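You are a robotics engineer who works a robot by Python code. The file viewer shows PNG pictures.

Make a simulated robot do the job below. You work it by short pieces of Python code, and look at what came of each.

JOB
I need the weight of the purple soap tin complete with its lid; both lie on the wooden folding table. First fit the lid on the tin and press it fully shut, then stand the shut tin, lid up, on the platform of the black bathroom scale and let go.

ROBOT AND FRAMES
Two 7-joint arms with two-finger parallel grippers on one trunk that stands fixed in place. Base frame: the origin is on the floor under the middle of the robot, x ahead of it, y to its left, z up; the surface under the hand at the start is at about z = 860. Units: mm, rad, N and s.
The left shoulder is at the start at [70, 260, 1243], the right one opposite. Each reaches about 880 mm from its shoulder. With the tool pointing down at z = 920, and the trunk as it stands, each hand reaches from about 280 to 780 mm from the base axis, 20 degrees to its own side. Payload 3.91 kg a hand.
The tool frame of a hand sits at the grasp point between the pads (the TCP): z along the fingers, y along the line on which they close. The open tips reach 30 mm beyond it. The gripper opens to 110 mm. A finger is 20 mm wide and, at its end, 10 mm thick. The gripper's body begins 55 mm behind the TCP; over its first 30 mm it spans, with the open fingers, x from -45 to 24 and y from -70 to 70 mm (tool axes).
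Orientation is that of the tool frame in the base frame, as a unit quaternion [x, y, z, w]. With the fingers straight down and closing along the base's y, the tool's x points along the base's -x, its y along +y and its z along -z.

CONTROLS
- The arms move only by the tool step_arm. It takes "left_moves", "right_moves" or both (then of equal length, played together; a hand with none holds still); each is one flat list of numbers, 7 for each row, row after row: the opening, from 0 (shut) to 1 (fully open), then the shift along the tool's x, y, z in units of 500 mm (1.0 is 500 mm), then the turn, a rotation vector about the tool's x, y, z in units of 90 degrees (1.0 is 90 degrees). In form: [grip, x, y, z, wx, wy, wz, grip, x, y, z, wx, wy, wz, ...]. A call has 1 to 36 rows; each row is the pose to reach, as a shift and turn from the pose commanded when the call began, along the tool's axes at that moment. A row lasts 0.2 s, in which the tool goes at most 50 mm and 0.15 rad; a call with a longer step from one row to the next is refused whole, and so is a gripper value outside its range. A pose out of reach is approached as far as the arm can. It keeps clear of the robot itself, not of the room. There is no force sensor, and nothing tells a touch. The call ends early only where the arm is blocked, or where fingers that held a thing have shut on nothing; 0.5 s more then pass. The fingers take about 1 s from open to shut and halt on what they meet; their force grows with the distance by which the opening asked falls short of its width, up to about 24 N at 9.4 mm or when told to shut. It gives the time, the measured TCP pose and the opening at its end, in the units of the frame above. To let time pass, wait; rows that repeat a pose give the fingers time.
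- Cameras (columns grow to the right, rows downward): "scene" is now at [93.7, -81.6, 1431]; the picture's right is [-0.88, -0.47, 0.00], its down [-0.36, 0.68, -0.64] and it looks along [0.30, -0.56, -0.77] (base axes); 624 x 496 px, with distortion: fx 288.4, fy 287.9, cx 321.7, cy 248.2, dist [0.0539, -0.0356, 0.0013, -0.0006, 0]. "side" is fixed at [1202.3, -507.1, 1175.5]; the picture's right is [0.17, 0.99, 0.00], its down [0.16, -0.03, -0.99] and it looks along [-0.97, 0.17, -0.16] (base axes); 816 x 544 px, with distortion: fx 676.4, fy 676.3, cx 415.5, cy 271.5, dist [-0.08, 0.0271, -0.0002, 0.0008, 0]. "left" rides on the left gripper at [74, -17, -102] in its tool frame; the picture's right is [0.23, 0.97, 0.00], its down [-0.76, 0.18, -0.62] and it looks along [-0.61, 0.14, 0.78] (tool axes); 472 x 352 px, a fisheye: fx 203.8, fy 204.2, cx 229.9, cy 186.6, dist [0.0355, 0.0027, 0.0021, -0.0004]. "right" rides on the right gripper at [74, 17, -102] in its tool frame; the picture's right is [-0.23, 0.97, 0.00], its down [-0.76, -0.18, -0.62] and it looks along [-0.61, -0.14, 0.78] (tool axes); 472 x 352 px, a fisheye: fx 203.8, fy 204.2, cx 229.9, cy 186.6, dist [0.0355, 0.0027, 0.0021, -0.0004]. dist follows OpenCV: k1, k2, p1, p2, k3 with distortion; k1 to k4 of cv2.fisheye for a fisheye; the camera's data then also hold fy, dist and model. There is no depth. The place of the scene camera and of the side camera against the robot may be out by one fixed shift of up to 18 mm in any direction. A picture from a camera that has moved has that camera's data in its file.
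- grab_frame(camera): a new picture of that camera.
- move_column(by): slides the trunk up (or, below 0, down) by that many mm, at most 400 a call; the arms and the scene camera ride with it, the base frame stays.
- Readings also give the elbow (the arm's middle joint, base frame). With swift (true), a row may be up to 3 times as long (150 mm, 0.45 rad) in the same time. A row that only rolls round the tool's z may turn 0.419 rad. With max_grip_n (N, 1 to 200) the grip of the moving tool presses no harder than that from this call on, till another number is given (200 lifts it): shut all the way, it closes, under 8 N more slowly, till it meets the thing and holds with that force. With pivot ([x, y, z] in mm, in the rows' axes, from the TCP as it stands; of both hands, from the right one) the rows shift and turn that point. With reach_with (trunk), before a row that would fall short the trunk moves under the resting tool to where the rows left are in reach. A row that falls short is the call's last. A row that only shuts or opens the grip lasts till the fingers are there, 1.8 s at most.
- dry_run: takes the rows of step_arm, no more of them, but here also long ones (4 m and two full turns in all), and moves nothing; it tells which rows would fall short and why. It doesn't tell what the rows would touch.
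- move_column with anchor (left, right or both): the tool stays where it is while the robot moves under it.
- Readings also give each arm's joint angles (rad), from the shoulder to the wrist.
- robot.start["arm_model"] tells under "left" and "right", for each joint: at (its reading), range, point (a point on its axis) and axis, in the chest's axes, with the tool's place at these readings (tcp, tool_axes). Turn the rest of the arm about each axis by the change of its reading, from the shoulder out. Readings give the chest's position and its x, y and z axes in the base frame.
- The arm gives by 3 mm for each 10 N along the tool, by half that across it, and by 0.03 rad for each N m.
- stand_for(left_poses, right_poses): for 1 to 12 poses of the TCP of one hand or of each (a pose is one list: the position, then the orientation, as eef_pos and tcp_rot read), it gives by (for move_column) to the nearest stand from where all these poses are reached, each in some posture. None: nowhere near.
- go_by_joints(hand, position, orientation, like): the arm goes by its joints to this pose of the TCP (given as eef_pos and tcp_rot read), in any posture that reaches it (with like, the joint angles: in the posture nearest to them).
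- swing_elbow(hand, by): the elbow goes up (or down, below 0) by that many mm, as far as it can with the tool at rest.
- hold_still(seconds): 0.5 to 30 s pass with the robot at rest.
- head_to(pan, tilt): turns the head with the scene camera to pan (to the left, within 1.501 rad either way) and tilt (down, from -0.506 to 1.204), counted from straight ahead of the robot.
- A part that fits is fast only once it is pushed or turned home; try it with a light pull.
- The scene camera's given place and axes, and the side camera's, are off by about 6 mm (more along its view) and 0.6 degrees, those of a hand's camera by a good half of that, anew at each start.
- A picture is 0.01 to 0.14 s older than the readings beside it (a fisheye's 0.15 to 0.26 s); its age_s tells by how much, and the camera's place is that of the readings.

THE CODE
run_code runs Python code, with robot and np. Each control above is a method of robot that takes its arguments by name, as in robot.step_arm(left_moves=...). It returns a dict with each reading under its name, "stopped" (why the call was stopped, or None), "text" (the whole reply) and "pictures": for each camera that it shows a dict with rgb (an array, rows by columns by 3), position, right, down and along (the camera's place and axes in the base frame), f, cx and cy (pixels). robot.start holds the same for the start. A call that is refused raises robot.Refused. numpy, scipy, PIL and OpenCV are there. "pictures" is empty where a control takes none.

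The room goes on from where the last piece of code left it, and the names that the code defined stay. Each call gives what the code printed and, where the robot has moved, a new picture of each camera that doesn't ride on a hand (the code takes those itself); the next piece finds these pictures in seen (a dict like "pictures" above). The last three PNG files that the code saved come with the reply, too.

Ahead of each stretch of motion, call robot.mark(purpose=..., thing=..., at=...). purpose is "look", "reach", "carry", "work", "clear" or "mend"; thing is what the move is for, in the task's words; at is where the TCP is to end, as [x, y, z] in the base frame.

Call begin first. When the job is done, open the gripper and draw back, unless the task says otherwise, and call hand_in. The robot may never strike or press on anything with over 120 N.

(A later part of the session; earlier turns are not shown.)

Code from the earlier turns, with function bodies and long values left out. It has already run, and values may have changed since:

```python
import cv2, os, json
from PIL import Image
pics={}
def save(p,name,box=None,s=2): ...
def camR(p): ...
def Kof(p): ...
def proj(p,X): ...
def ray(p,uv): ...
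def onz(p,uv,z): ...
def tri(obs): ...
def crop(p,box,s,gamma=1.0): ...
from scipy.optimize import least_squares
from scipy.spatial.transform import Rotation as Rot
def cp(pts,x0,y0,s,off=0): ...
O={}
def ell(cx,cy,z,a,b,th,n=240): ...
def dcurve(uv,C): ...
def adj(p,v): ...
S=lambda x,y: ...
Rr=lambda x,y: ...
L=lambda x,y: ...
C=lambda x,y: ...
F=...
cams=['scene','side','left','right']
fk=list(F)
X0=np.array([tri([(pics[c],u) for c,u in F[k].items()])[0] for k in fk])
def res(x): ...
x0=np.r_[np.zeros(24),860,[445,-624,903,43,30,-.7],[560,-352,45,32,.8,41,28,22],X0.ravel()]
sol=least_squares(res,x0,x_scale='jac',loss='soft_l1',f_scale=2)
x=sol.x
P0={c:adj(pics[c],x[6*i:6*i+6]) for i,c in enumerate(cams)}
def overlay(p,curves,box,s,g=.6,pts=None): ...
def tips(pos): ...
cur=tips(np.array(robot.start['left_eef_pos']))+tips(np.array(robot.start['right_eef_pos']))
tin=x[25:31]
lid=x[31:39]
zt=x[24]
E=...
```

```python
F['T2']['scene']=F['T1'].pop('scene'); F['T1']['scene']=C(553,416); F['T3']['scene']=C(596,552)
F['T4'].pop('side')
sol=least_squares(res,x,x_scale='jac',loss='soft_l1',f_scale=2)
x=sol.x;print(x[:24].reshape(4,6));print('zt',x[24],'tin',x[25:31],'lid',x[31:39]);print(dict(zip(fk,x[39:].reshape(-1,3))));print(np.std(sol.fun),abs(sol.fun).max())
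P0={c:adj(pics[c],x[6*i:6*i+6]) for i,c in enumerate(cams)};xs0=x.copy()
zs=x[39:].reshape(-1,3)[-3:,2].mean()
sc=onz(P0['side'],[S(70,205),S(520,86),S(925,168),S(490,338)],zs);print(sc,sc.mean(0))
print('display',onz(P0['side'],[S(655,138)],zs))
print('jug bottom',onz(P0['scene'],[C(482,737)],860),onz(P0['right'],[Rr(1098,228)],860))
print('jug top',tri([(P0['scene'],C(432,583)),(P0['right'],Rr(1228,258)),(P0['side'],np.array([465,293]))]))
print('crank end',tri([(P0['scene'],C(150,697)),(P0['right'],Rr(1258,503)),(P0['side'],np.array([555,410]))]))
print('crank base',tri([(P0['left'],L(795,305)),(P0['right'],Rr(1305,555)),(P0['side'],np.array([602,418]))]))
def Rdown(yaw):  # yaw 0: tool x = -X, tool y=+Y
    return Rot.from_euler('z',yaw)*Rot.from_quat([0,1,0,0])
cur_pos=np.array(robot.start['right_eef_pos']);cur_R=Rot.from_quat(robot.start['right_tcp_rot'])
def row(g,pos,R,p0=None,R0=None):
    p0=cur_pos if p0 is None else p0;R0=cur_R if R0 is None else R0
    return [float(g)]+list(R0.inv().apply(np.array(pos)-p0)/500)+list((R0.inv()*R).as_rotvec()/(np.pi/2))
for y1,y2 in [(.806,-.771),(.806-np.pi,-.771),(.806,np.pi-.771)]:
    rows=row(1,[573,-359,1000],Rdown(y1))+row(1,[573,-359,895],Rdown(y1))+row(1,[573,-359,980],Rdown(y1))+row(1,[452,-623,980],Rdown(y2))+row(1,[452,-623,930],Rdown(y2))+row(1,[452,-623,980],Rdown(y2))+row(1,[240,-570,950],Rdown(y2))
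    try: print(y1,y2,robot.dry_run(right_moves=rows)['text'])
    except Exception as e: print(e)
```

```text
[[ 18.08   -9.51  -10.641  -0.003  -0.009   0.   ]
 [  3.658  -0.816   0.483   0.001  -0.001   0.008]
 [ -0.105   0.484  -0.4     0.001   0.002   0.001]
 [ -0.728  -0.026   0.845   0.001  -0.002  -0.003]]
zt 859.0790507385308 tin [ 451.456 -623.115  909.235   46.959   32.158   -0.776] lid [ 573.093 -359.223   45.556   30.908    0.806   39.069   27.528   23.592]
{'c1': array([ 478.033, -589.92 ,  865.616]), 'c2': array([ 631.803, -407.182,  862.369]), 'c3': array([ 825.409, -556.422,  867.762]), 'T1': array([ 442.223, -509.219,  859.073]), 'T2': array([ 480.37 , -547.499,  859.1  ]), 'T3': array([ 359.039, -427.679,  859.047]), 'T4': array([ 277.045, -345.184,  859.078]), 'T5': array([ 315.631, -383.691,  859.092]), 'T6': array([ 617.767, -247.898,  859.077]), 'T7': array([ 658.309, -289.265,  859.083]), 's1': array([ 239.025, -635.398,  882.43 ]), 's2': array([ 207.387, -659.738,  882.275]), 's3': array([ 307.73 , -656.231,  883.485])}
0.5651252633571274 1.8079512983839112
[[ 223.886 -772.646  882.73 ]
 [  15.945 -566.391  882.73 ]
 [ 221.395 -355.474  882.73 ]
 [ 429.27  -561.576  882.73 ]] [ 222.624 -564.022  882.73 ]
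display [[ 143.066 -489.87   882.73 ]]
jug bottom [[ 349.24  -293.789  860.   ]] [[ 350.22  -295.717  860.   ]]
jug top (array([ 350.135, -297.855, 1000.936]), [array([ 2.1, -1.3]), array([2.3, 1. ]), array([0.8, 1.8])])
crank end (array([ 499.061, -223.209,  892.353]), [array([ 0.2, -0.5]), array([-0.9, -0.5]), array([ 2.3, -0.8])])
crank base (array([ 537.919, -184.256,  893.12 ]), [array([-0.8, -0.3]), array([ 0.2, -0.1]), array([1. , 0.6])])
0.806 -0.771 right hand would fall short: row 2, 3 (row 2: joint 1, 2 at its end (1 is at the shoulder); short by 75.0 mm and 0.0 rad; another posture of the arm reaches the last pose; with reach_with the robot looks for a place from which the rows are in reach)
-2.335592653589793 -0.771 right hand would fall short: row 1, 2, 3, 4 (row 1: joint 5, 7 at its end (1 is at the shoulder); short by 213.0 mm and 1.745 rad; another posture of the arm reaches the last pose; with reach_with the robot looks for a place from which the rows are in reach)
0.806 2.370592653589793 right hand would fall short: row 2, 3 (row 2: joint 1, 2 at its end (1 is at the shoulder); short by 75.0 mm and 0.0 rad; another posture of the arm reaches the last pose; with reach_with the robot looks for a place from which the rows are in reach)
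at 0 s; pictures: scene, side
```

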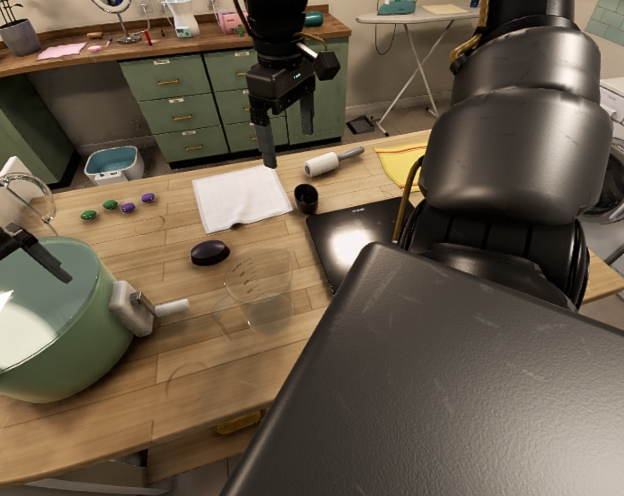

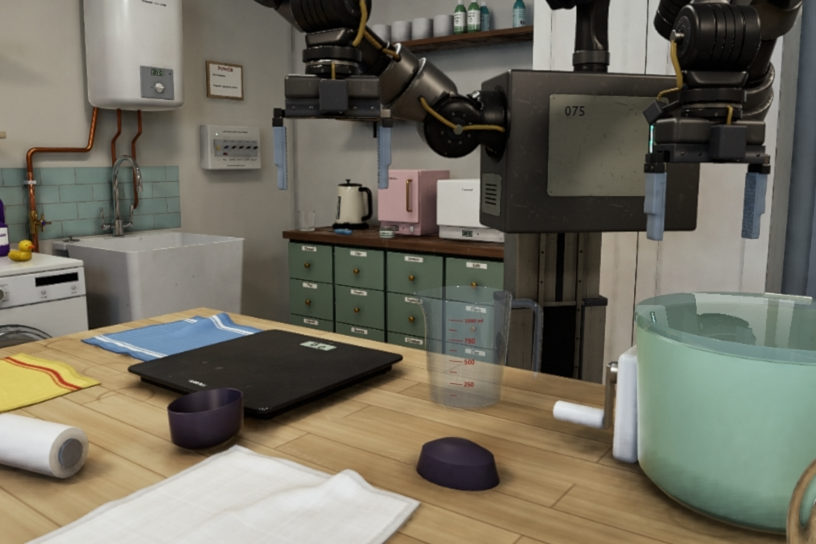

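```python
def avg(c,n=8):
    fr=[robot.grab_frame(camera=c)['pictures'][c] for i in range(n)]
    p=dict(fr[-1]);A=np.array([f['rgb'] for f in fr],float);p['rgb']=A.mean(0);print(c,'noise',A.std(0).mean());return p
av={c:avg(c) for c in cams}
Image.fromarray(crop(av['side'],(407,425,507,500),14,.5)).save('a.png')
Image.fromarray(crop(av['side'],(158,380,253,460),14,.5)).save('b.png')
q=lambda y:list(Rdown(y).as_quat())
print(robot.stand_for(right_poses=[[573,-359,893]+q(.806),[452,-623,930]+q(-.771),[452,-623,905]+q(-.771),[230,-565,930]+q(-.771)])['text'])
```

```text
scene noise 0.6889850596049004
side noise 0.6901604167968997
left noise 4.099661035068813
right noise 4.6431749198061105
by: 0.0
at 0 s; pictures: scene, side, a.png, b.png
```

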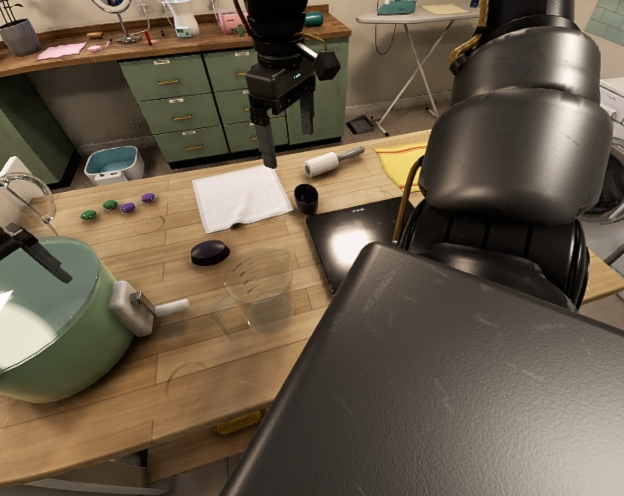

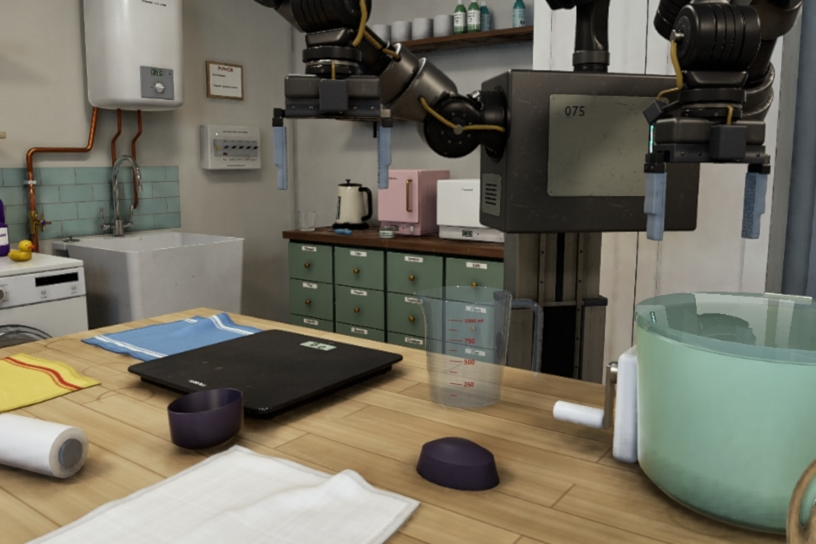

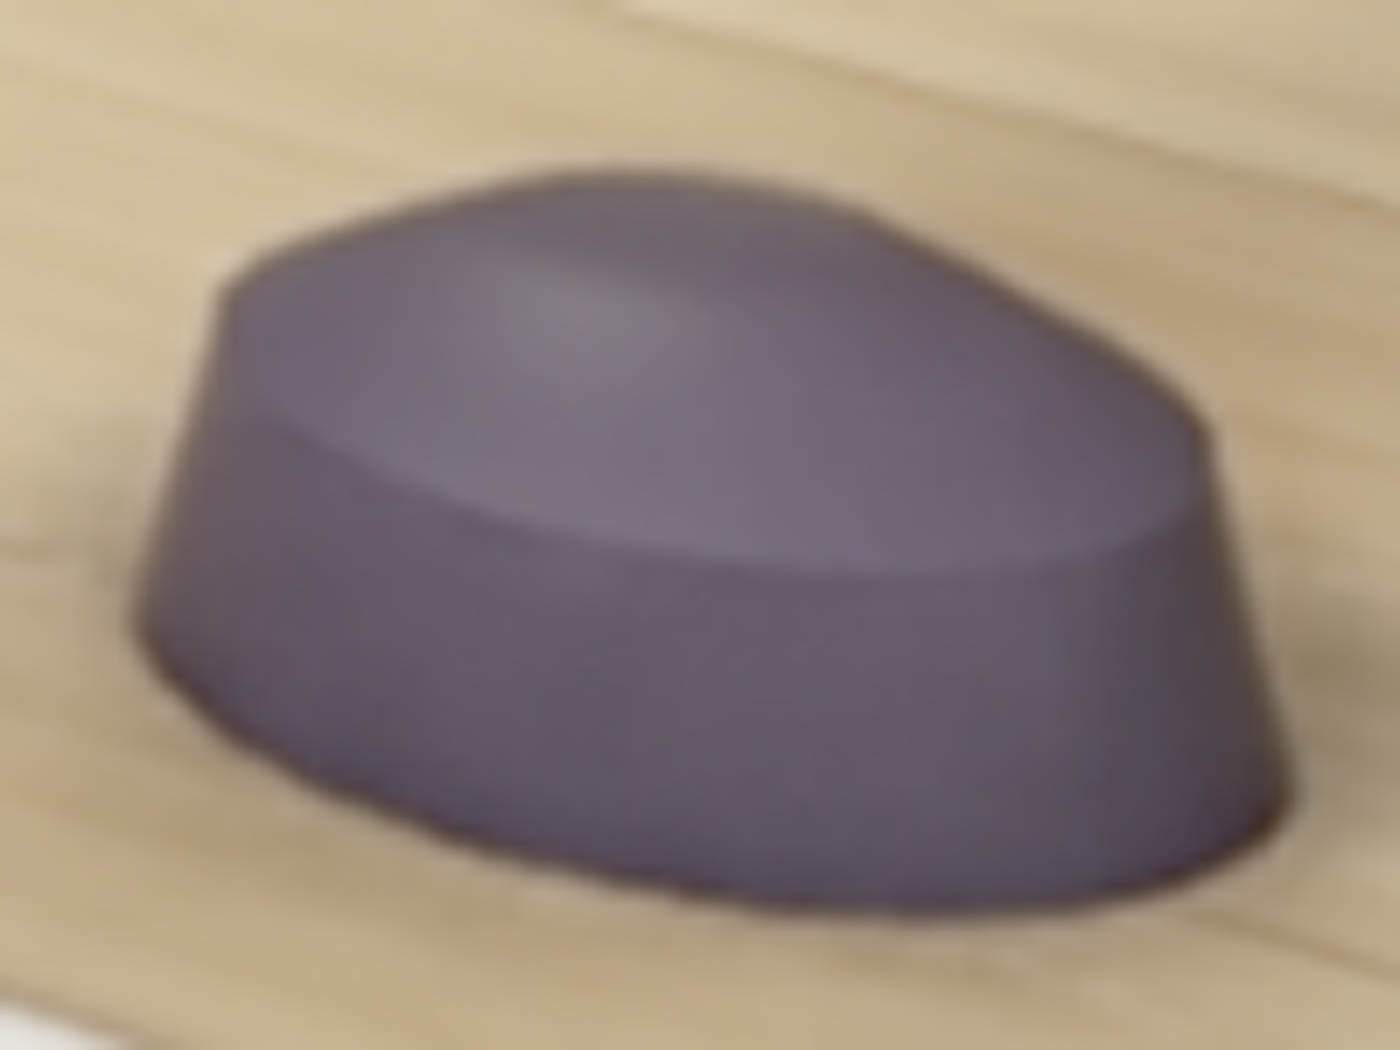

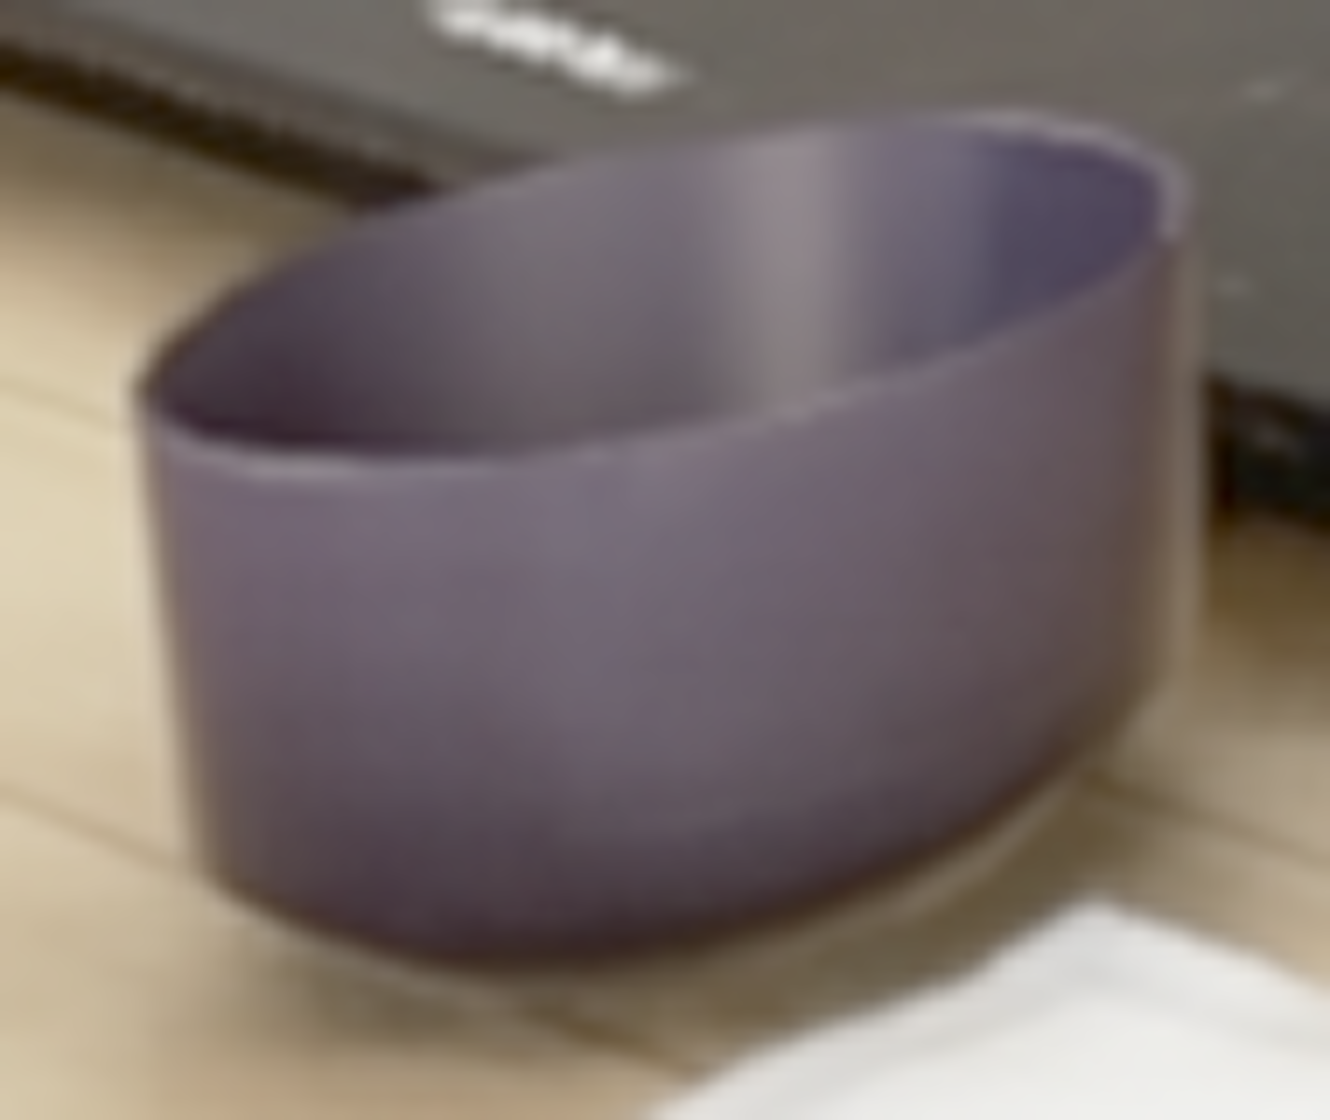

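```python
AM=robot.start['arm_model']['right']
at=np.array(AM['at']);PT=np.array(AM['point']);AX=np.array(AM['axis']);RG=np.array(AM['range'])
chest=np.array(robot.start['chest position'])
def fkin(q,dz=0):
    R=np.eye(3);t=np.zeros(3);pts=[]
    for i in range(7):
        pts.append(R@PT[i]+t)
        Ri=Rot.from_rotvec(AX[i]/np.linalg.norm(AX[i])*(q[i]-at[i])).as_matrix()
        t=t+R@(PT[i]-Ri@PT[i]);R=R@Ri
    c=chest+[0,0,dz]
    return R@np.array(AM['tcp'])+t+c, R@np.array(AM['tool_axes']).T, np.array(pts)+c
def ik(pos,R,q0,ez=None,dz=0):
    Rm=R.as_matrix()
    def f(q):
        p,Rq,pts=fkin(q,dz)
        r=list(p-pos)+list(200*Rot.from_matrix(Rq@Rm.T).as_rotvec())
        r+= [0.2*(pts[3][2]-ez)] if ez is not None else list(.3*(q-q0))
        return r
    s=least_squares(f,np.clip(q0,RG[:,0]+1e-3,RG[:,1]-1e-3),bounds=(RG[:,0],RG[:,1]))
    return s.x,np.linalg.norm(s.fun[:6]),fkin(s.x,dz)[2][3]
keys={'start':([377.8,-472.9,1175.5],0),'prelid':([573,-359,980],.806),'lid':([573,-359,892],.806),'pretin':([452,-623,990],-.776),'tin':([452,-623,935],-.776),'scale':([235,-575,950],-.776)}
for k,(p,y) in keys.items():
    print(k);q0=at.copy()
    for ez in [1480,1440,1400,1360,1320,1280,1240,1200,1150]:
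        q1,e,el=ik(np.array(p),Rdown(y),q0,ez);q0=q1
        print('  ',ez,np.round(q1,2),round(e,1),np.round(el),'margin',round(min((q1-RG[:,0]).min(),(RG[:,1]-q1).min()),2))
```

```text
start
   1480 [-0.19  2.26  0.27  2.1  -1.22  0.58  2.37] 0.0 [ 145. -549. 1480.] margin 0.25
   1440 [-0.29  2.12  0.53  2.08 -1.45  0.55  2.34] 0.0 [ 156. -575. 1440.] margin 0.02
   1400 [-0.3   2.11  0.55  2.08 -1.47  0.54  2.34] 1.8 [ 156. -579. 1434.] margin 0.0
   1360 [-0.3   2.1   0.56  2.09 -1.47  0.53  2.34] 3.9 [ 155. -581. 1431.] margin 0.0
   1320 [-0.3   2.09  0.56  2.09 -1.47  0.53  2.35] 6.0 [ 153. -583. 1428.] margin 0.0
   1280 [-0.29  2.08  0.56  2.09 -1.47  0.52  2.35] 8.1 [ 152. -585. 1425.] margin 0.0
   1240 [-0.29  2.07  0.57  2.1  -1.47  0.52  2.35] 10.2 [ 151. -587. 1423.] margin 0.0
   1200 [-0.29  2.05  0.57  2.1  -1.47  0.51  2.35] 12.4 [ 149. -589. 1419.] margin 0.0
   1150 [-0.29  2.04  0.57  2.11 -1.47  0.51  2.35] 15.1 [ 147. -591. 1416.] margin 0.0
prelid
   1480 [-1.1   2.57  0.63  1.61 -0.86  0.36  1.75] 7.1 [ 372. -452. 1371.] margin 0.0
   1440 [-1.11  2.57  0.65  1.6  -0.89  0.36  1.74] 4.9 [ 374. -452. 1367.] margin 0.0
   1400 [-1.13  2.57  0.67  1.58 -0.91  0.36  1.72] 2.6 [ 376. -451. 1363.] margin 0.0
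   1360 [-1.14  2.57  0.7   1.56 -0.95  0.36  1.71] 0.1 [ 378. -451. 1359.] margin 0.0
   1320 [-1.15  2.56  0.72  1.56 -0.97  0.35  1.7 ] 0.5 [ 378. -453. 1356.] margin 0.0
   1280 [-1.15  2.55  0.73  1.56 -0.97  0.35  1.7 ] 1.1 [ 377. -454. 1356.] margin 0.0
   1240 [-1.15  2.55  0.73  1.57 -0.97  0.35  1.7 ] 1.6 [ 376. -455. 1355.] margin 0.0
   1200 [-1.15  2.55  0.73  1.57 -0.97  0.34  1.7 ] 2.2 [ 376. -456. 1355.] margin 0.0
   1150 [-1.15  2.54  0.73  1.57 -0.96  0.34  1.7 ] 2.9 [ 375. -458. 1355.] margin 0.0
lid
   1480 [-1.15  2.57  0.43  1.68 -0.53  0.22  1.81] 38.7 [ 377. -457. 1350.] margin 0.0
   1440 [-1.15  2.57  0.42  1.68 -0.53  0.22  1.81] 38.7 [ 377. -457. 1350.] margin 0.0
   1400 [-1.15  2.57  0.42  1.68 -0.53  0.22  1.81] 38.7 [ 377. -457. 1350.] margin 0.0
   1360 [-1.15  2.57  0.42  1.68 -0.53  0.22  1.81] 38.7 [ 377. -457. 1350.] margin 0.0
   1320 [-1.15  2.57  0.42  1.68 -0.53  0.22  1.81] 38.7 [ 377. -457. 1350.] margin 0.0
   1280 [-1.15  2.57  0.42  1.68 -0.53  0.22  1.81] 38.7 [ 377. -457. 1350.] margin 0.0
   1240 [-1.15  2.57  0.42  1.68 -0.53  0.22  1.81] 38.7 [ 377. -457. 1350.] margin 0.0
   1200 [-1.15  2.57  0.42  1.68 -0.53  0.22  1.81] 38.7 [ 377. -457. 1350.] margin 0.0
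   1150 [-1.15  2.57  0.42  1.68 -0.53  0.22  1.81] 38.7 [ 377. -457. 1350.] margin 0.0
pretin
   1480 [-0.77  2.4  -0.29  1.58 -0.31  0.54  3.  ] 2.5 [ 282. -522. 1420.] margin 0.0
   1440 [-0.78  2.4  -0.28  1.58 -0.32  0.55  3.  ] 0.9 [ 283. -523. 1418.] margin 0.0
   1400 [-0.76  2.28 -0.08  1.55 -0.6   0.51  2.87] 0.0 [ 260. -551. 1400.] margin 0.14
   1360 [-0.81  2.11  0.26  1.5  -0.97  0.4   2.69] 0.0 [ 235. -583. 1360.] margin 0.31
   1320 [-0.96  1.98  0.64  1.44 -1.23  0.28  2.57] 0.0 [ 223. -601. 1320.] margin 0.19
   1280 [-1.15  1.92  0.97  1.4  -1.39  0.17  2.5 ] 0.3 [ 218. -608. 1291.] margin 0.0
   1240 [-1.15  1.92  0.98  1.41 -1.39  0.17  2.5 ] 1.3 [ 216. -609. 1290.] margin 0.0
   1200 [-1.15  1.91  0.98  1.41 -1.39  0.16  2.5 ] 2.3 [ 214. -609. 1290.] margin 0.0
   1150 [-1.15  1.9   0.98  1.42 -1.39  0.16  2.51] 3.6 [ 212. -610. 1289.] margin 0.0
tin
   1480 [-0.91  2.36 -0.21  1.55 -0.29  0.46  3.  ] 4.2 [ 296. -534. 1381.] margin 0.0
   1440 [-0.92  2.35 -0.21  1.54 -0.29  0.47  3.  ] 2.6 [ 296. -534. 1380.] margin 0.0
   1400 [-0.92  2.35 -0.2   1.53 -0.3   0.47  3.  ] 1.0 [ 297. -535. 1378.] margin 0.0
   1360 [-0.92  2.23  0.01  1.51 -0.57  0.43  2.86] 0.0 [ 273. -560. 1360.] margin 0.14
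   1320 [-1.01  2.06  0.4   1.45 -0.93  0.32  2.67] 0.0 [ 244. -590. 1320.] margin 0.14
   1280 [-1.15  1.97  0.71  1.42 -1.13  0.23  2.58] 0.3 [ 231. -602. 1290.] margin 0.0
   1240 [-1.15  1.97  0.72  1.42 -1.13  0.22  2.57] 1.4 [ 229. -603. 1290.] margin 0.0
   1200 [-1.15  1.96  0.72  1.43 -1.13  0.22  2.57] 2.5 [ 227. -604. 1289.] margin 0.0
   1150 [-1.15  1.95  0.73  1.43 -1.13  0.21  2.57] 3.9 [ 225. -605. 1288.] margin 0.0
scale
   1480 [-0.55  2.36 -0.86  2.21  0.    0.01  2.83] 1.1 [ 218. -543. 1450.] margin 0.17
   1440 [-0.34  2.23 -0.8   2.21 -0.28  0.01  2.81] 0.0 [ 162. -573. 1440.] margin 0.19
   1400 [-0.    2.05 -0.79  2.21 -0.67 -0.    2.78] 0.0 [  92. -607. 1400.] margin 0.23
   1360 [ 0.29  1.94 -0.88  2.2  -0.91 -0.02  2.76] 0.0 [  56. -623. 1360.] margin 0.25
   1320 [ 0.64  1.86 -1.05  2.2  -1.12 -0.03  2.74] 0.0 [  33. -632. 1320.] margin 0.26
   1280 [ 1.08  1.81 -1.33  2.19 -1.3  -0.05  2.73] 0.0 [  18. -636. 1280.] margin 0.16
   1240 [ 1.54  1.81 -1.66  2.18 -1.47 -0.06  2.72] 0.2 [  11. -637. 1243.] margin 0.0
   1200 [ 1.58  1.81 -1.69  2.18 -1.47 -0.07  2.71] 2.4 [   8. -636. 1240.] margin 0.0
   1150 [ 1.62  1.82 -1.73  2.18 -1.47 -0.07  2.7 ] 5.1 [   5. -635. 1236.] margin 0.0
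at 0 s; pictures: none, as the robot has not moved
```

```python
rng=np.random.default_rng(0)
def marg(q): return min((q-RG[:,0]).min(),(RG[:,1]-q).min())
for k,(p,y) in keys.items():
    print(k);out=[]
    for i in range(40):
        q0=rng.uniform(RG[:,0],RG[:,1])
        q1,e,el=ik(np.array(p),Rdown(y),q0)
        if e<1: out.append((round(el[2]),np.round(q1,2),np.round(el),round(marg(q1),2)))
    out.sort(key=lambda a:(a[1][0]>0.5,a[0]))
    last=None
    for o in out:
        if last is None or abs(o[1]-last).max()>.15: print('  ',*o); last=o[1]
for dz in (-100,-130,-160,-200):
    print('dz',dz)
    for k,(p,y) in list(keys.items())[1:]:
        best=None
        for ez in np.arange(1300,1520,20):
            q1,e,el=ik(np.array(p),Rdown(y),at,ez+dz,dz)
            if e<1 and (best is None or marg(q1)>best[0]): best=(round(marg(q1),2),np.round(q1,2),np.round(el))
        print('  ',k,best)
```

```text
start
   1437 [-0.3   2.11  0.55  2.08 -1.47  0.54  2.34] [ 157. -577. 1437.] 0.0
   1494 [-0.17  2.31  0.2   2.1  -1.13  0.6   2.38] [ 142. -538. 1494.] 0.26
   1529 [-0.14  2.45  0.    2.11 -0.89  0.62  2.41] [ 141. -502. 1529.] 0.11
   1551 [-0.15  2.57 -0.13  2.12 -0.7   0.64  2.43] [ 146. -471. 1551.] 0.0
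   1437 [ 2.1  -0.17  1.46  2.08  1.47  0.54  2.74] [ 395. -229. 1437.] 0.0
   1488 [ 2.29 -0.17  1.72  2.1   1.17  0.59  2.71] [ 358. -229. 1488.] 0.23
   1589 [2.85 0.19 2.57 2.13 0.   0.67 2.54] [ 200. -350. 1589.] 0.0
prelid
   1358 [-1.14  2.57  0.7   1.56 -0.95  0.36  1.71] [ 378. -451. 1358.] 0.0
   1269 [ 1.65 -0.33  1.71  1.45  1.47  0.09  2.79] [ 437. -168. 1269.] 0.0
   1269 [ 1.67  0.71 -1.75  1.45 -1.47  0.09  1.5 ] [ 375. -485. 1269.] 0.0
   1269 [ 1.65 -0.33  1.71  1.45  1.47  0.09  2.79] [ 437. -168. 1269.] 0.0
   1269 [ 1.67  0.71 -1.75  1.45 -1.47  0.09  1.5 ] [ 375. -485. 1269.] 0.0
   1296 [ 1.78  0.69 -1.96  1.49 -1.33  0.18  1.55] [ 375. -480. 1296.] 0.14
   1335 [ 1.92  0.63 -2.26  1.54 -1.1   0.3   1.64] [ 377. -465. 1335.] 0.3
   1368 [ 1.96 -0.2   2.35  1.57  0.88  0.38  2.55] [ 424. -208. 1368.] 0.2
   1374 [ 2.05  0.53 -2.57  1.58 -0.83  0.4   1.76] [ 380. -437. 1374.] 0.0
   1396 [ 2.05 -0.11  2.57  1.6   0.62  0.45  2.43] [ 417. -238. 1396.] 0.0
lid
   1187 [ 1.38  0.69 -1.52  1.33 -1.47 -0.12  1.39] [ 375. -479. 1187.] 0.0
   1187 [ 1.42 -0.32  1.59  1.33  1.47 -0.12  2.9 ] [ 434. -174. 1187.] 0.0
   1187 [ 1.38  0.69 -1.52  1.33 -1.47 -0.12  1.39] [ 375. -479. 1187.] 0.0
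   1187 [ 1.42 -0.32  1.59  1.33  1.47 -0.12  2.9 ] [ 434. -174. 1187.] 0.0
   1212 [ 1.48  0.69 -1.73  1.37 -1.35 -0.02  1.44] [ 379. -479. 1212.] 0.12
   1218 [ 1.52 -0.31  1.81  1.37  1.31  0.    2.83] [ 439. -176. 1218.] 0.1
   1279 [ 1.74  0.6  -2.28  1.46 -0.97  0.21  1.63] [ 393. -457. 1279.] 0.28
   1279 [ 1.71 -0.23  2.22  1.46  0.97  0.21  2.66] [ 443. -200. 1279.] 0.17
   1325 [ 1.85 -0.1   2.57  1.51  0.61  0.33  2.47] [ 440. -242. 1325.] 0.0
pretin
   1394 [-0.76  2.25 -0.03  1.54 -0.67  0.49  2.83] [ 255. -557. 1394.] 0.17
   1417 [-0.78  2.4  -0.28  1.57 -0.32  0.55  3.  ] [ 283. -523. 1417.] 0.0
   1277 [ 1.87  1.24 -1.98  1.38 -1.47  0.12  2.47] [ 218. -609. 1277.] 0.0
   1277 [ 1.67  0.26  1.67  1.38  1.47  0.12 -2.44] [ 425. -390. 1277.] 0.0
   1306 [ 2.1   1.19 -2.36  1.42 -1.31  0.23  2.53] [ 220. -604. 1306.] 0.15
   1338 [ 1.87  0.3   1.96  1.47  1.12  0.34 -2.58] [ 410. -400. 1338.] 0.35
tin
   1293 [-1.14  1.98  0.68  1.42 -1.11  0.24  2.58] [ 233. -601. 1293.] 0.01
   1316 [-1.02  2.05  0.43  1.45 -0.96  0.31  2.66] [ 242. -592. 1316.] 0.13
   1342 [-0.95  2.14  0.18  1.48 -0.75  0.39  2.77] [ 258. -576. 1342.] 0.21
   1374 [-0.92  2.32 -0.15  1.53 -0.36  0.47  2.97] [ 291. -541. 1374.] 0.03
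   1380 [-1.03  2.57 -0.54  1.53  0.23  0.48 -3.  ] [ 348. -481. 1380.] 0.0
   1227 [ 1.46  1.24 -1.56  1.32 -1.47 -0.01  2.42] [ 220. -610. 1227.] 0.0
   1258 [ 1.63  0.28  1.83  1.36  1.31  0.12 -2.45] [ 424. -396. 1258.] 0.16
   1265 [ 1.8   1.22 -2.11  1.37 -1.27  0.14  2.5 ] [ 225. -607. 1265.] 0.19
   1277 [ 1.9   1.2  -2.27  1.39 -1.21  0.18  2.54] [ 228. -605. 1277.] 0.26
   1287 [ 1.73  0.31  1.97  1.41  1.15  0.22 -2.53] [ 419. -403. 1287.] 0.32
   1329 [ 1.87  0.37  2.19  1.47  0.86  0.35 -2.67] [ 403. -422. 1329.] 0.33
scale
   1349 [ 0.37  1.92 -0.91  2.2  -0.97 -0.02  2.75] [  49. -626. 1349.] 0.25
   1371 [ 0.21  1.97 -0.85  2.2  -0.85 -0.01  2.76] [  64. -619. 1371.] 0.24
   1434 [-0.28  2.2  -0.79  2.21 -0.36  0.01  2.8 ] [ 146. -581. 1434.] 0.2
   1449 [-0.55  2.36 -0.85  2.21 -0.    0.01  2.83] [ 219. -544. 1449.] 0.17
   1244 [ 1.58  0.36  1.69  2.18  1.47 -0.06  2.94] [ 412. -425. 1244.] 0.0
   1244 [ 1.53  1.81 -1.66  2.18 -1.47 -0.06  2.72] [  11. -637. 1244.] 0.0
   1244 [ 1.58  0.36  1.69  2.18  1.47 -0.06  2.94] [ 412. -425. 1244.] 0.0
   1260 [ 1.33  1.81 -1.51  2.19 -1.39 -0.06  2.73] [  14. -637. 1260.] 0.07
   1305 [ 0.79  1.84 -1.14  2.19 -1.19 -0.04  2.74] [  26. -634. 1305.] 0.26
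   1315 [ 1.81  0.41  1.85  2.2   1.14 -0.03  2.93] [ 398. -438. 1315.] 0.08
   1330 [ 0.54  1.88 -1.    2.2  -1.07 -0.03  2.75] [  37. -630. 1330.] 0.26
   1354 [ 1.94  0.45  1.94  2.2   0.95 -0.02  2.91] [ 379. -451. 1354.] 0.09
   1423 [ 2.97  1.    2.36  2.21 -0.48  0.    2.79] [ 123. -592. 1423.] 0.0
   1431 [2.32 0.62 2.16 2.21 0.4  0.01 2.87] [ 297. -501. 1431.] 0.13
dz -100
   prelid (np.float64(0.06), array([-1.08,  2.5 ,  1.  ,  1.51, -1.33,  0.4 ,  1.57]), array([ 359., -466., 1280.]))
   lid (np.float64(0.01), array([-1.14,  2.55,  0.75,  1.56, -1.  ,  0.36,  1.69]), array([ 375., -455., 1260.]))
   pretin (np.float64(0.36), array([-0.57,  2.21,  0.15,  1.49, -1.09,  0.56,  2.64]), array([ 219., -563., 1320.]))
   tin (np.float64(0.35), array([-0.7 ,  2.12,  0.26,  1.49, -1.08,  0.44,  2.65]), array([ 224., -580., 1280.]))
   scale (np.float64(0.22), array([ 0.58,  2.02, -0.73,  2.25, -1.25,  0.23,  2.79]), array([   9., -611., 1280.]))
dz -130
   prelid (np.float64(0.04), array([-1.01,  2.52,  0.97,  1.49, -1.35,  0.46,  1.55]), array([ 353., -460., 1270.]))
   lid (np.float64(0.01), array([-1.07,  2.56,  0.74,  1.57, -1.03,  0.41,  1.69]), array([ 368., -453., 1250.]))
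   pretin (np.float64(0.31), array([-0.52,  2.26,  0.1 ,  1.47, -1.09,  0.63,  2.63]), array([ 217., -551., 1310.]))
   tin (np.float64(0.36), array([-0.63,  2.16,  0.21,  1.49, -1.1 ,  0.5 ,  2.64]), array([ 221., -573., 1270.]))
   scale (np.float64(0.22), array([ 0.47,  2.13, -0.65,  2.25, -1.17,  0.31,  2.79]), array([   7., -592., 1290.]))
dz -160
   prelid (np.float64(0.02), array([-0.95,  2.55,  0.94,  1.46, -1.38,  0.53,  1.53]), array([ 347., -452., 1260.]))
   lid (np.float64(0.04), array([-1.07,  2.52,  0.88,  1.55, -1.19,  0.41,  1.63]), array([ 362., -462., 1220.]))
   pretin (np.float64(0.25), array([-0.48,  2.32,  0.04,  1.45, -1.09,  0.71,  2.61]), array([ 216., -537., 1300.]))
   tin (np.float64(0.35), array([-0.57,  2.2 ,  0.17,  1.48, -1.12,  0.56,  2.63]), array([ 218., -563., 1260.]))
   scale (np.float64(0.23), array([ 0.46,  2.19, -0.59,  2.24, -1.18,  0.4 ,  2.77]), array([   1., -579., 1280.]))
dz -200
   prelid None
   lid (np.float64(0.07), array([-1.08,  2.5 ,  1.05,  1.49, -1.39,  0.4 ,  1.55]), array([ 358., -467., 1180.]))
   pretin (np.float64(0.18), array([-0.44,  2.39,  0.01,  1.39, -1.13,  0.81,  2.56]), array([ 216., -520., 1280.]))
   tin (np.float64(0.29), array([-0.51,  2.25,  0.15,  1.44, -1.18,  0.64,  2.58]), array([ 215., -552., 1240.]))
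   scale (np.float64(0.25), array([ 0.4 ,  2.32, -0.54,  2.2 , -1.12,  0.52,  2.75]), array([  -2., -550., 1280.]))
at 0 s; pictures: none, as the robot has not moved
```

```python
for z in (970,990,1010):
  for ez in (1320,1340,1360):
    qB,e,el=ik(np.array([573,-359,z]),Rdown(.806),np.array([1.92,.63,-2.26,1.54,-1.1,.3,1.64]),ez);print(z,qB,round(e,2),el,round(marg(qB),2))
qB,e,el=ik(np.array([573,-359,975]),Rdown(.806),np.array([1.92,.63,-2.26,1.54,-1.1,.3,1.64]),1330)
for s in np.linspace(0,1,11):
    p,R,pts=fkin(at+(qB-at)*s);print(round(s,1),np.round(p),np.round(R[:,2],2),np.round(pts[3]))
# follow the job's path in that posture
q=qB
way=[([573,-359,892],.806),([573,-359,960],.806),([530,-450,975],.3),([490,-540,975],-.3),([452,-623,965],-.776),([452,-623,930],-.776),([452,-623,985],-.776),([400,-611,990],-.776),([350,-600,990],-.776),([300,-590,990],-.776),([240,-580,985],-.776),([240,-580,955],-.776)]
for p,y in way:
    q,e,el=ik(np.array(p),Rdown(y),q);print(p,np.round(q,2),round(e,1),np.round(el),round(marg(q),2))
```

```text
970 [ 1.869  0.646 -2.194  1.519 -1.143  0.259  1.619] 0.0 [ 378.02  -469.231 1320.   ] 0.32
970 [ 1.938  0.605 -2.347  1.543 -1.018  0.315  1.673] 0.0 [ 379.485 -458.493 1340.   ] 0.22
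970 [ 2.002  0.552 -2.504  1.566 -0.875  0.367  1.737] 0.0 [ 381.503 -444.013 1360.   ] 0.06
990 [ 1.865  0.667 -2.098  1.513 -1.242  0.249  1.591] 0.0 [ 374.31  -474.637 1320.   ] 0.22
990 [ 1.936  0.633 -2.249  1.538 -1.124  0.307  1.638] 0.0 [ 374.636 -465.923 1340.   ] 0.32
990 [ 2.003  0.588 -2.402  1.561 -0.993  0.361  1.694] 0.0 [ 375.397 -454.071 1360.   ] 0.16
1010 [ 1.859  0.683 -2.004  1.503 -1.338  0.239  1.565] 0.0 [ 371.709 -478.308 1320.   ] 0.13
1010 [ 1.933  0.655 -2.155  1.528 -1.225  0.3    1.607] 0.0 [ 370.948 -471.323 1340.   ] 0.24
1010 [ 2.003  0.617 -2.306  1.553 -1.102  0.357  1.656] 0.0 [ 370.549 -461.564 1360.   ] 0.26
0.0 [ 378. -474. 1176.] [ 0. -0. -1.] [ 146. -555. 1473.]
0.1 [ 360. -520. 1149.] [ 0.07  0.13 -0.99] [  98. -593. 1427.]
0.2 [ 350. -540. 1102.] [ 0.12  0.27 -0.96] [  73. -620. 1368.]
0.3 [ 355. -534. 1048.] [ 0.14  0.4  -0.91] [  72. -636. 1305.]
0.4 [ 373. -503.  996.] [ 0.13  0.5  -0.85] [  96. -640. 1248.]
0.5 [ 401. -456.  955.] [ 0.08  0.58 -0.81] [ 140. -633. 1206.]
0.6 [ 432. -405.  929.] [ 0.01  0.59 -0.8 ] [ 196. -615. 1186.]
0.7 [ 462. -361.  916.] [-0.07  0.55 -0.84] [ 257. -587. 1190.]
0.8 [ 493. -336.  916.] [-0.11  0.43 -0.9 ] [ 312. -552. 1218.]
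0.9 [ 530. -334.  933.] [-0.09  0.24 -0.97] [ 354. -511. 1266.]
1.0 [ 573. -359.  975.] [ 0.  0. -1.] [ 378. -466. 1330.]
[573, -359, 892] [ 1.73  0.61 -2.27  1.45 -0.99  0.2   1.62] 0.0 [ 392. -459. 1277.] 0.3
[573, -359, 960] [ 1.87  0.63 -2.25  1.52 -1.09  0.27  1.64] 0.0 [ 380. -465. 1321.] 0.32
[530, -450, 975] [ 1.94  0.87 -2.25  1.6  -1.17  0.23  1.96] 0.0 [ 322. -534. 1321.] 0.29
[490, -540, 975] [ 1.97  1.06 -2.25  1.55 -1.25  0.2   2.32] 0.0 [ 265. -581. 1306.] 0.22
[452, -623, 965] [ 1.98  1.2  -2.27  1.41 -1.29  0.19  2.53] 0.0 [ 222. -606. 1289.] 0.18
[452, -623, 930] [ 1.89  1.19 -2.27  1.39 -1.19  0.18  2.54] 0.0 [ 229. -605. 1275.] 0.28
[452, -623, 985] [ 2.03  1.2  -2.26  1.41 -1.34  0.2   2.52] 0.0 [ 220. -606. 1296.] 0.12
[400, -611, 990] [ 2.13  1.36 -2.23  1.64 -1.45  0.1   2.59] 0.0 [ 166. -627. 1282.] 0.02
[350, -600, 990] [ 2.48  1.45 -2.57  1.82 -1.47  0.07  2.67] 8.5 [ 128. -635. 1276.] 0.0
[300, -590, 990] [ 2.43  1.48 -2.57  1.9  -1.47  0.04  2.73] 44.9 [ 123. -637. 1265.] 0.0
[240, -580, 985] [ 2.34  1.52 -2.57  2.04 -1.47 -0.03  2.85] 81.4 [ 115. -638. 1251.] 0.0
[240, -580, 955] [ 1.48  1.8  -1.6   2.16 -1.47 -0.05  2.71] 0.0 [  15. -637. 1248.] 0.0
at 0 s; pictures: none, as the robot has not moved
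```

```python
from scipy.optimize import minimize
def bestmarg(pos,R,dz,q0):
    Rm=R.as_matrix()
    def eq(v):
        p,Rq,_=fkin(v[:7],dz);return np.r_[(p-pos)/100,Rot.from_matrix(Rq@Rm.T).as_rotvec()]
    s=minimize(lambda v:-v[7],np.r_[q0,0],constraints=[{'type':'eq','fun':eq},{'type':'ineq','fun':lambda v:np.r_[v[:7]-RG[:,0]-v[7],RG[:,1]-v[:7]-v[7]]}],method='SLSQP')
    return s.x[7],s.x[:7]
qa=np.array([-1.07,2.52,.88,1.55,-1.19,.41,1.63])
for dz in (-80,-100,-120,-140,-160,-180):
    print(dz,[round(bestmarg(np.array(p),Rdown(y),dz,qa)[0],3) for p,y in [([573,-359,891],.806),([573,-359,940],.806),([573,-359,980],.806),([560,-385,980],.7),([452,-623,930],-.776)]])
sv=(AM,at,PT,AX,RG)
AM=robot.start['arm_model']['left'];at=np.array(AM['at']);PT=np.array(AM['point']);AX=np.array(AM['axis']);RG=np.array(AM['range'])
q=at
for dz in (0,-40,-80,-120,-140,-160):
    q,e,el=ik(np.array(robot.start['left_eef_pos']),Rdown(0),q,None,dz);print('left',dz,np.round(q,2),round(e,1),np.round(el))
AM,at,PT,AX,RG=sv
# tub rim
u_side=np.array([[636,305]]);print(onz(P0['scene'],[(97,260),(60,237),(70,315),(0,370)],1030),onz(P0['left'],[(160,131),(210,125),(280,155),(298,195)],1030))
```

```text
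-80 [np.float64(-0.006), np.float64(0.037), np.float64(0.06), np.float64(0.11), np.float64(0.363)]
-100 [np.float64(0.014), np.float64(0.05), np.float64(0.066), np.float64(0.118), np.float64(0.363)]
-120 [np.float64(0.031), np.float64(0.06), np.float64(0.064), np.float64(0.114), np.float64(0.362)]
-140 [np.float64(0.045), np.float64(0.066), np.float64(0.049), np.float64(0.097), np.float64(0.362)]
-160 [np.float64(0.056), np.float64(0.064), np.float64(0.031), np.float64(0.079), np.float64(0.364)]
-180 [np.float64(0.064), np.float64(0.049), np.float64(0.011), np.float64(0.058), np.float64(0.339)]
left 0 [ 2.24 -0.28 -2.23  1.34 -0.84  0.81 -3.  ] 0.0 [ 360.  131. 1452.]
left -40 [ 2.33 -0.29 -2.25  1.31 -0.81  0.91 -3.  ] 0.0 [ 342.  128. 1434.]
left -80 [ 2.41 -0.3  -2.29  1.27 -0.77  1.03 -3.  ] 0.0 [ 322.  124. 1413.]
left -120 [ 2.48 -0.32 -2.35  1.21 -0.72  1.15 -3.  ] 0.0 [ 304.  118. 1387.]
left -140 [ 2.51 -0.33 -2.38  1.17 -0.69  1.22 -3.  ] 0.0 [ 295.  114. 1373.]
left -160 [ 2.53 -0.35 -2.41  1.13 -0.66  1.28 -3.  ] 0.0 [ 287.  110. 1357.]
[[ 593.602 -180.022 1030.   ]
 [ 700.981 -183.089 1030.   ]
 [ 535.297  -95.405 1030.   ]
 [ 543.326   -0.306 1030.   ]] [[ 544.976 -137.306 1030.   ]
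 [ 528.401  -86.09  1030.   ]
 [ 544.931   -4.201 1030.   ]
 [ 594.911   41.816 1030.   ]]
at 0 s; pictures: none, as the robot has not moved
```

```python
robot.mark(purpose='reach',thing='lid of the purple soap tin',at=[573,-359,892])
r=robot.move_column(by=-140,anchor='left');print(r['text'])
def upd(r):
    global st; st=r
upd(r)
cur_pos=np.array(r['right_eef_pos']);cur_R=Rot.from_quat(r['right_tcp_rot'])
views=[(av['right'],robot.start)]
v1={c:avg(c,8) for c in ['right','scene','side']};views.append((v1['right'],r))
rows=row(1,[573,-359,950],Rdown(.806))+row(1,[573,-359,891],Rdown(.806))+row(1,[573,-359,950],Rdown(.806))+row(1,[452,-623,970],Rdown(-.776))+row(1,[452,-623,920],Rdown(-.776))+row(1,[452,-623,985],Rdown(-.776))+row(1,[235,-575,985],Rdown(-.776))+row(1,[235,-575,950],Rdown(-.776))
print(robot.dry_run(right_moves=rows)['text'])
Image.fromarray(crop(v1['right'],(0,0,472,352),3,.7)).save('a.png')
```

```text
time: 1.3
left_eef_pos: [522.3, -66.4, 1124.2]
left_tcp_rot: [0.001, 1.0, 0.0, 0.001]
left_finger_gap: 110.0
left_joint angles: [2.346, -0.288, -2.244, 1.3, -0.827, 0.937, -3.019]
left_elbow: [337.6, 127.9, 1428.2]
left hand out of reach, approached as far as the arm can: row 1
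right_eef_pos: [378.0, -472.8, 1125.1]
right_tcp_rot: [0.0, 1.0, 0.001, -0.001]
right_finger_gap: 110.1
right_joint angles: [-0.199, 2.231, 0.314, 2.091, -1.264, 0.579, 2.358]
right_elbow: [144.5, -551.2, 1423.8]
trunk travel left (down, up): [-703.0, 237.0]
chest position: [-0.5, 0.7, 1192.6]
chest axes: [[1.0, 0.0, -0.0002], [0.0, 1.0, 0.0004], [0.0002, -0.0004, 1.0]]
head pan, tilt: [-1.079, 0.876]
right noise 3.6419474149625026
scene noise 0.6890096939188438
side noise 0.689923523328985
right hand would fall short: row 2 (row 2: joint 1, 2 at its end (1 is at the shoulder); short by 28.0 mm and 0.0 rad; another posture of the arm reaches the last pose; with reach_with the robot looks for a place from which the rows are in reach)
at 1 s; pictures: scene, side, a.png
```

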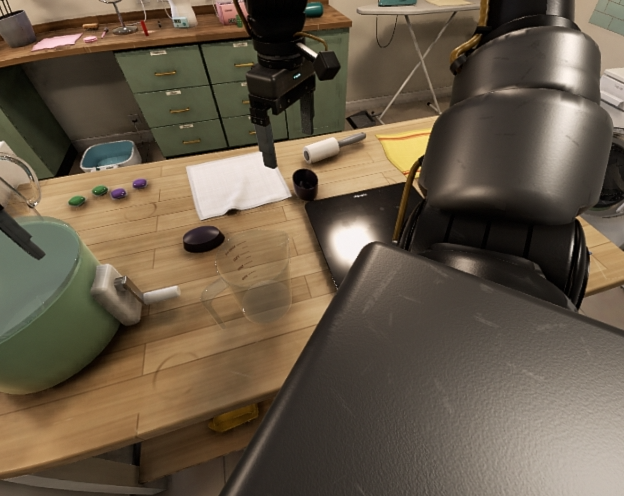

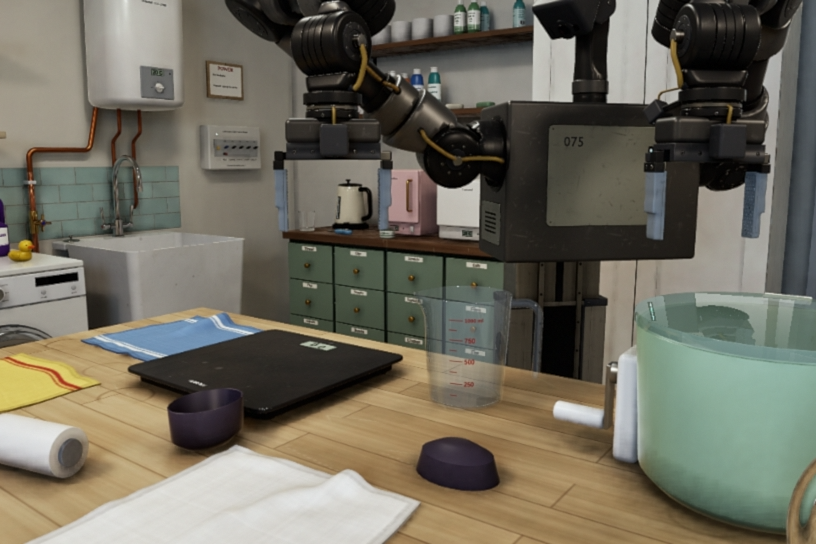

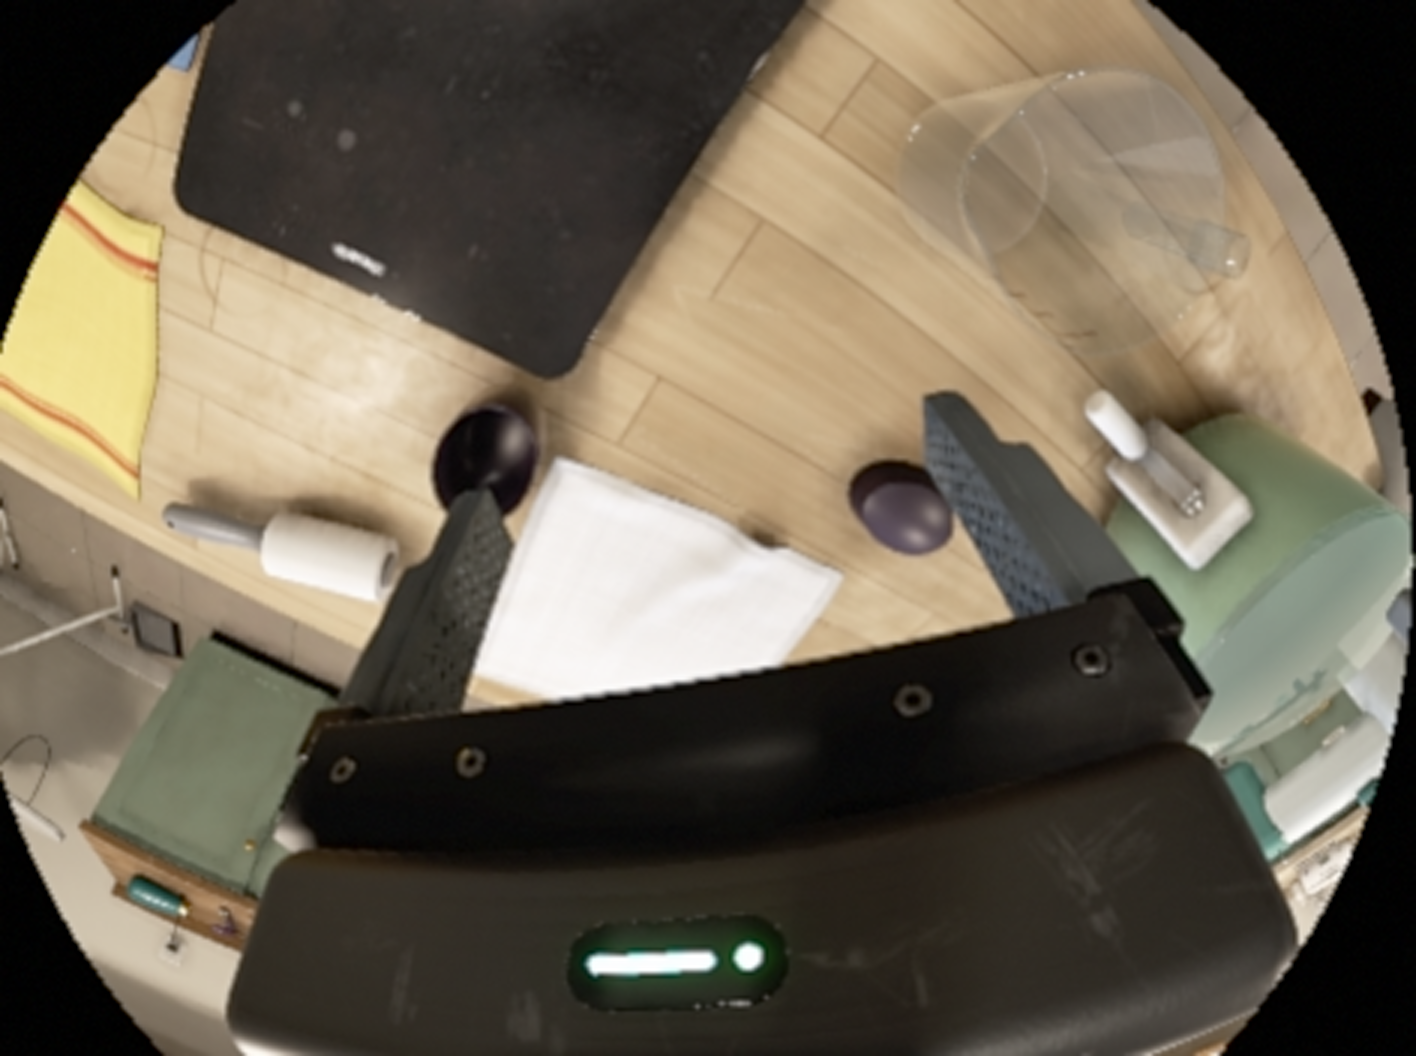

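```python
from scipy.interpolate import CubicSpline, PchipInterpolator
cmd={'right':(np.array(st['right_eef_pos']),Rot.from_quat(st['right_tcp_rot'])),'left':(np.array(st['left_eef_pos']),Rot.from_quat(st['left_tcp_rot']))}
def ease(n):
    t=np.arange(1,n+1)/n; return 0.35*t+0.65*(3*t**2-2*t**3)
def line(hand,pos,R,n,g0,g1=None):
    p0,R0=cmd[hand];g1=g0 if g1 is None else g1
    rv=(R0.inv()*R).as_rotvec()
    return [(g0+(g1-g0)*s,p0+(np.array(pos)-p0)*s,R0*Rot.from_rotvec(rv*s)) for s in ease(n)]
def flat(hand,path):
    o=[]
    for g,p,R in path:o+=row(g,p,R,*cmd[hand])
    return [float(v) for v in o]
def go(right=None,left=None,dry=False,**kw):
    a={}
    if right:a['right_moves']=flat('right',right)
    if left:a['left_moves']=flat('left',left)
    if dry: print(robot.dry_run(**a)['text']);return
    r=robot.step_arm(**a,**kw);upd(r)
    if right:cmd['right']=(np.array(right[-1][1],float),right[-1][2])
    if left:cmd['left']=(np.array(left[-1][1],float),left[-1][2])
    print('\n'.join(l for l in r['text'].split('\n') if left or not l.startswith('left_')),'\nstopped:',r['stopped']);return r
pl=line('left',[505,-40,1200],Rdown(.2),9,1)
pr=line('right',[573,-359,1050],Rdown(.806),9,1,.85)
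go(pr,pl,dry=True)
```

```text
every row is in reach
at 1 s; pictures: scene, side
```

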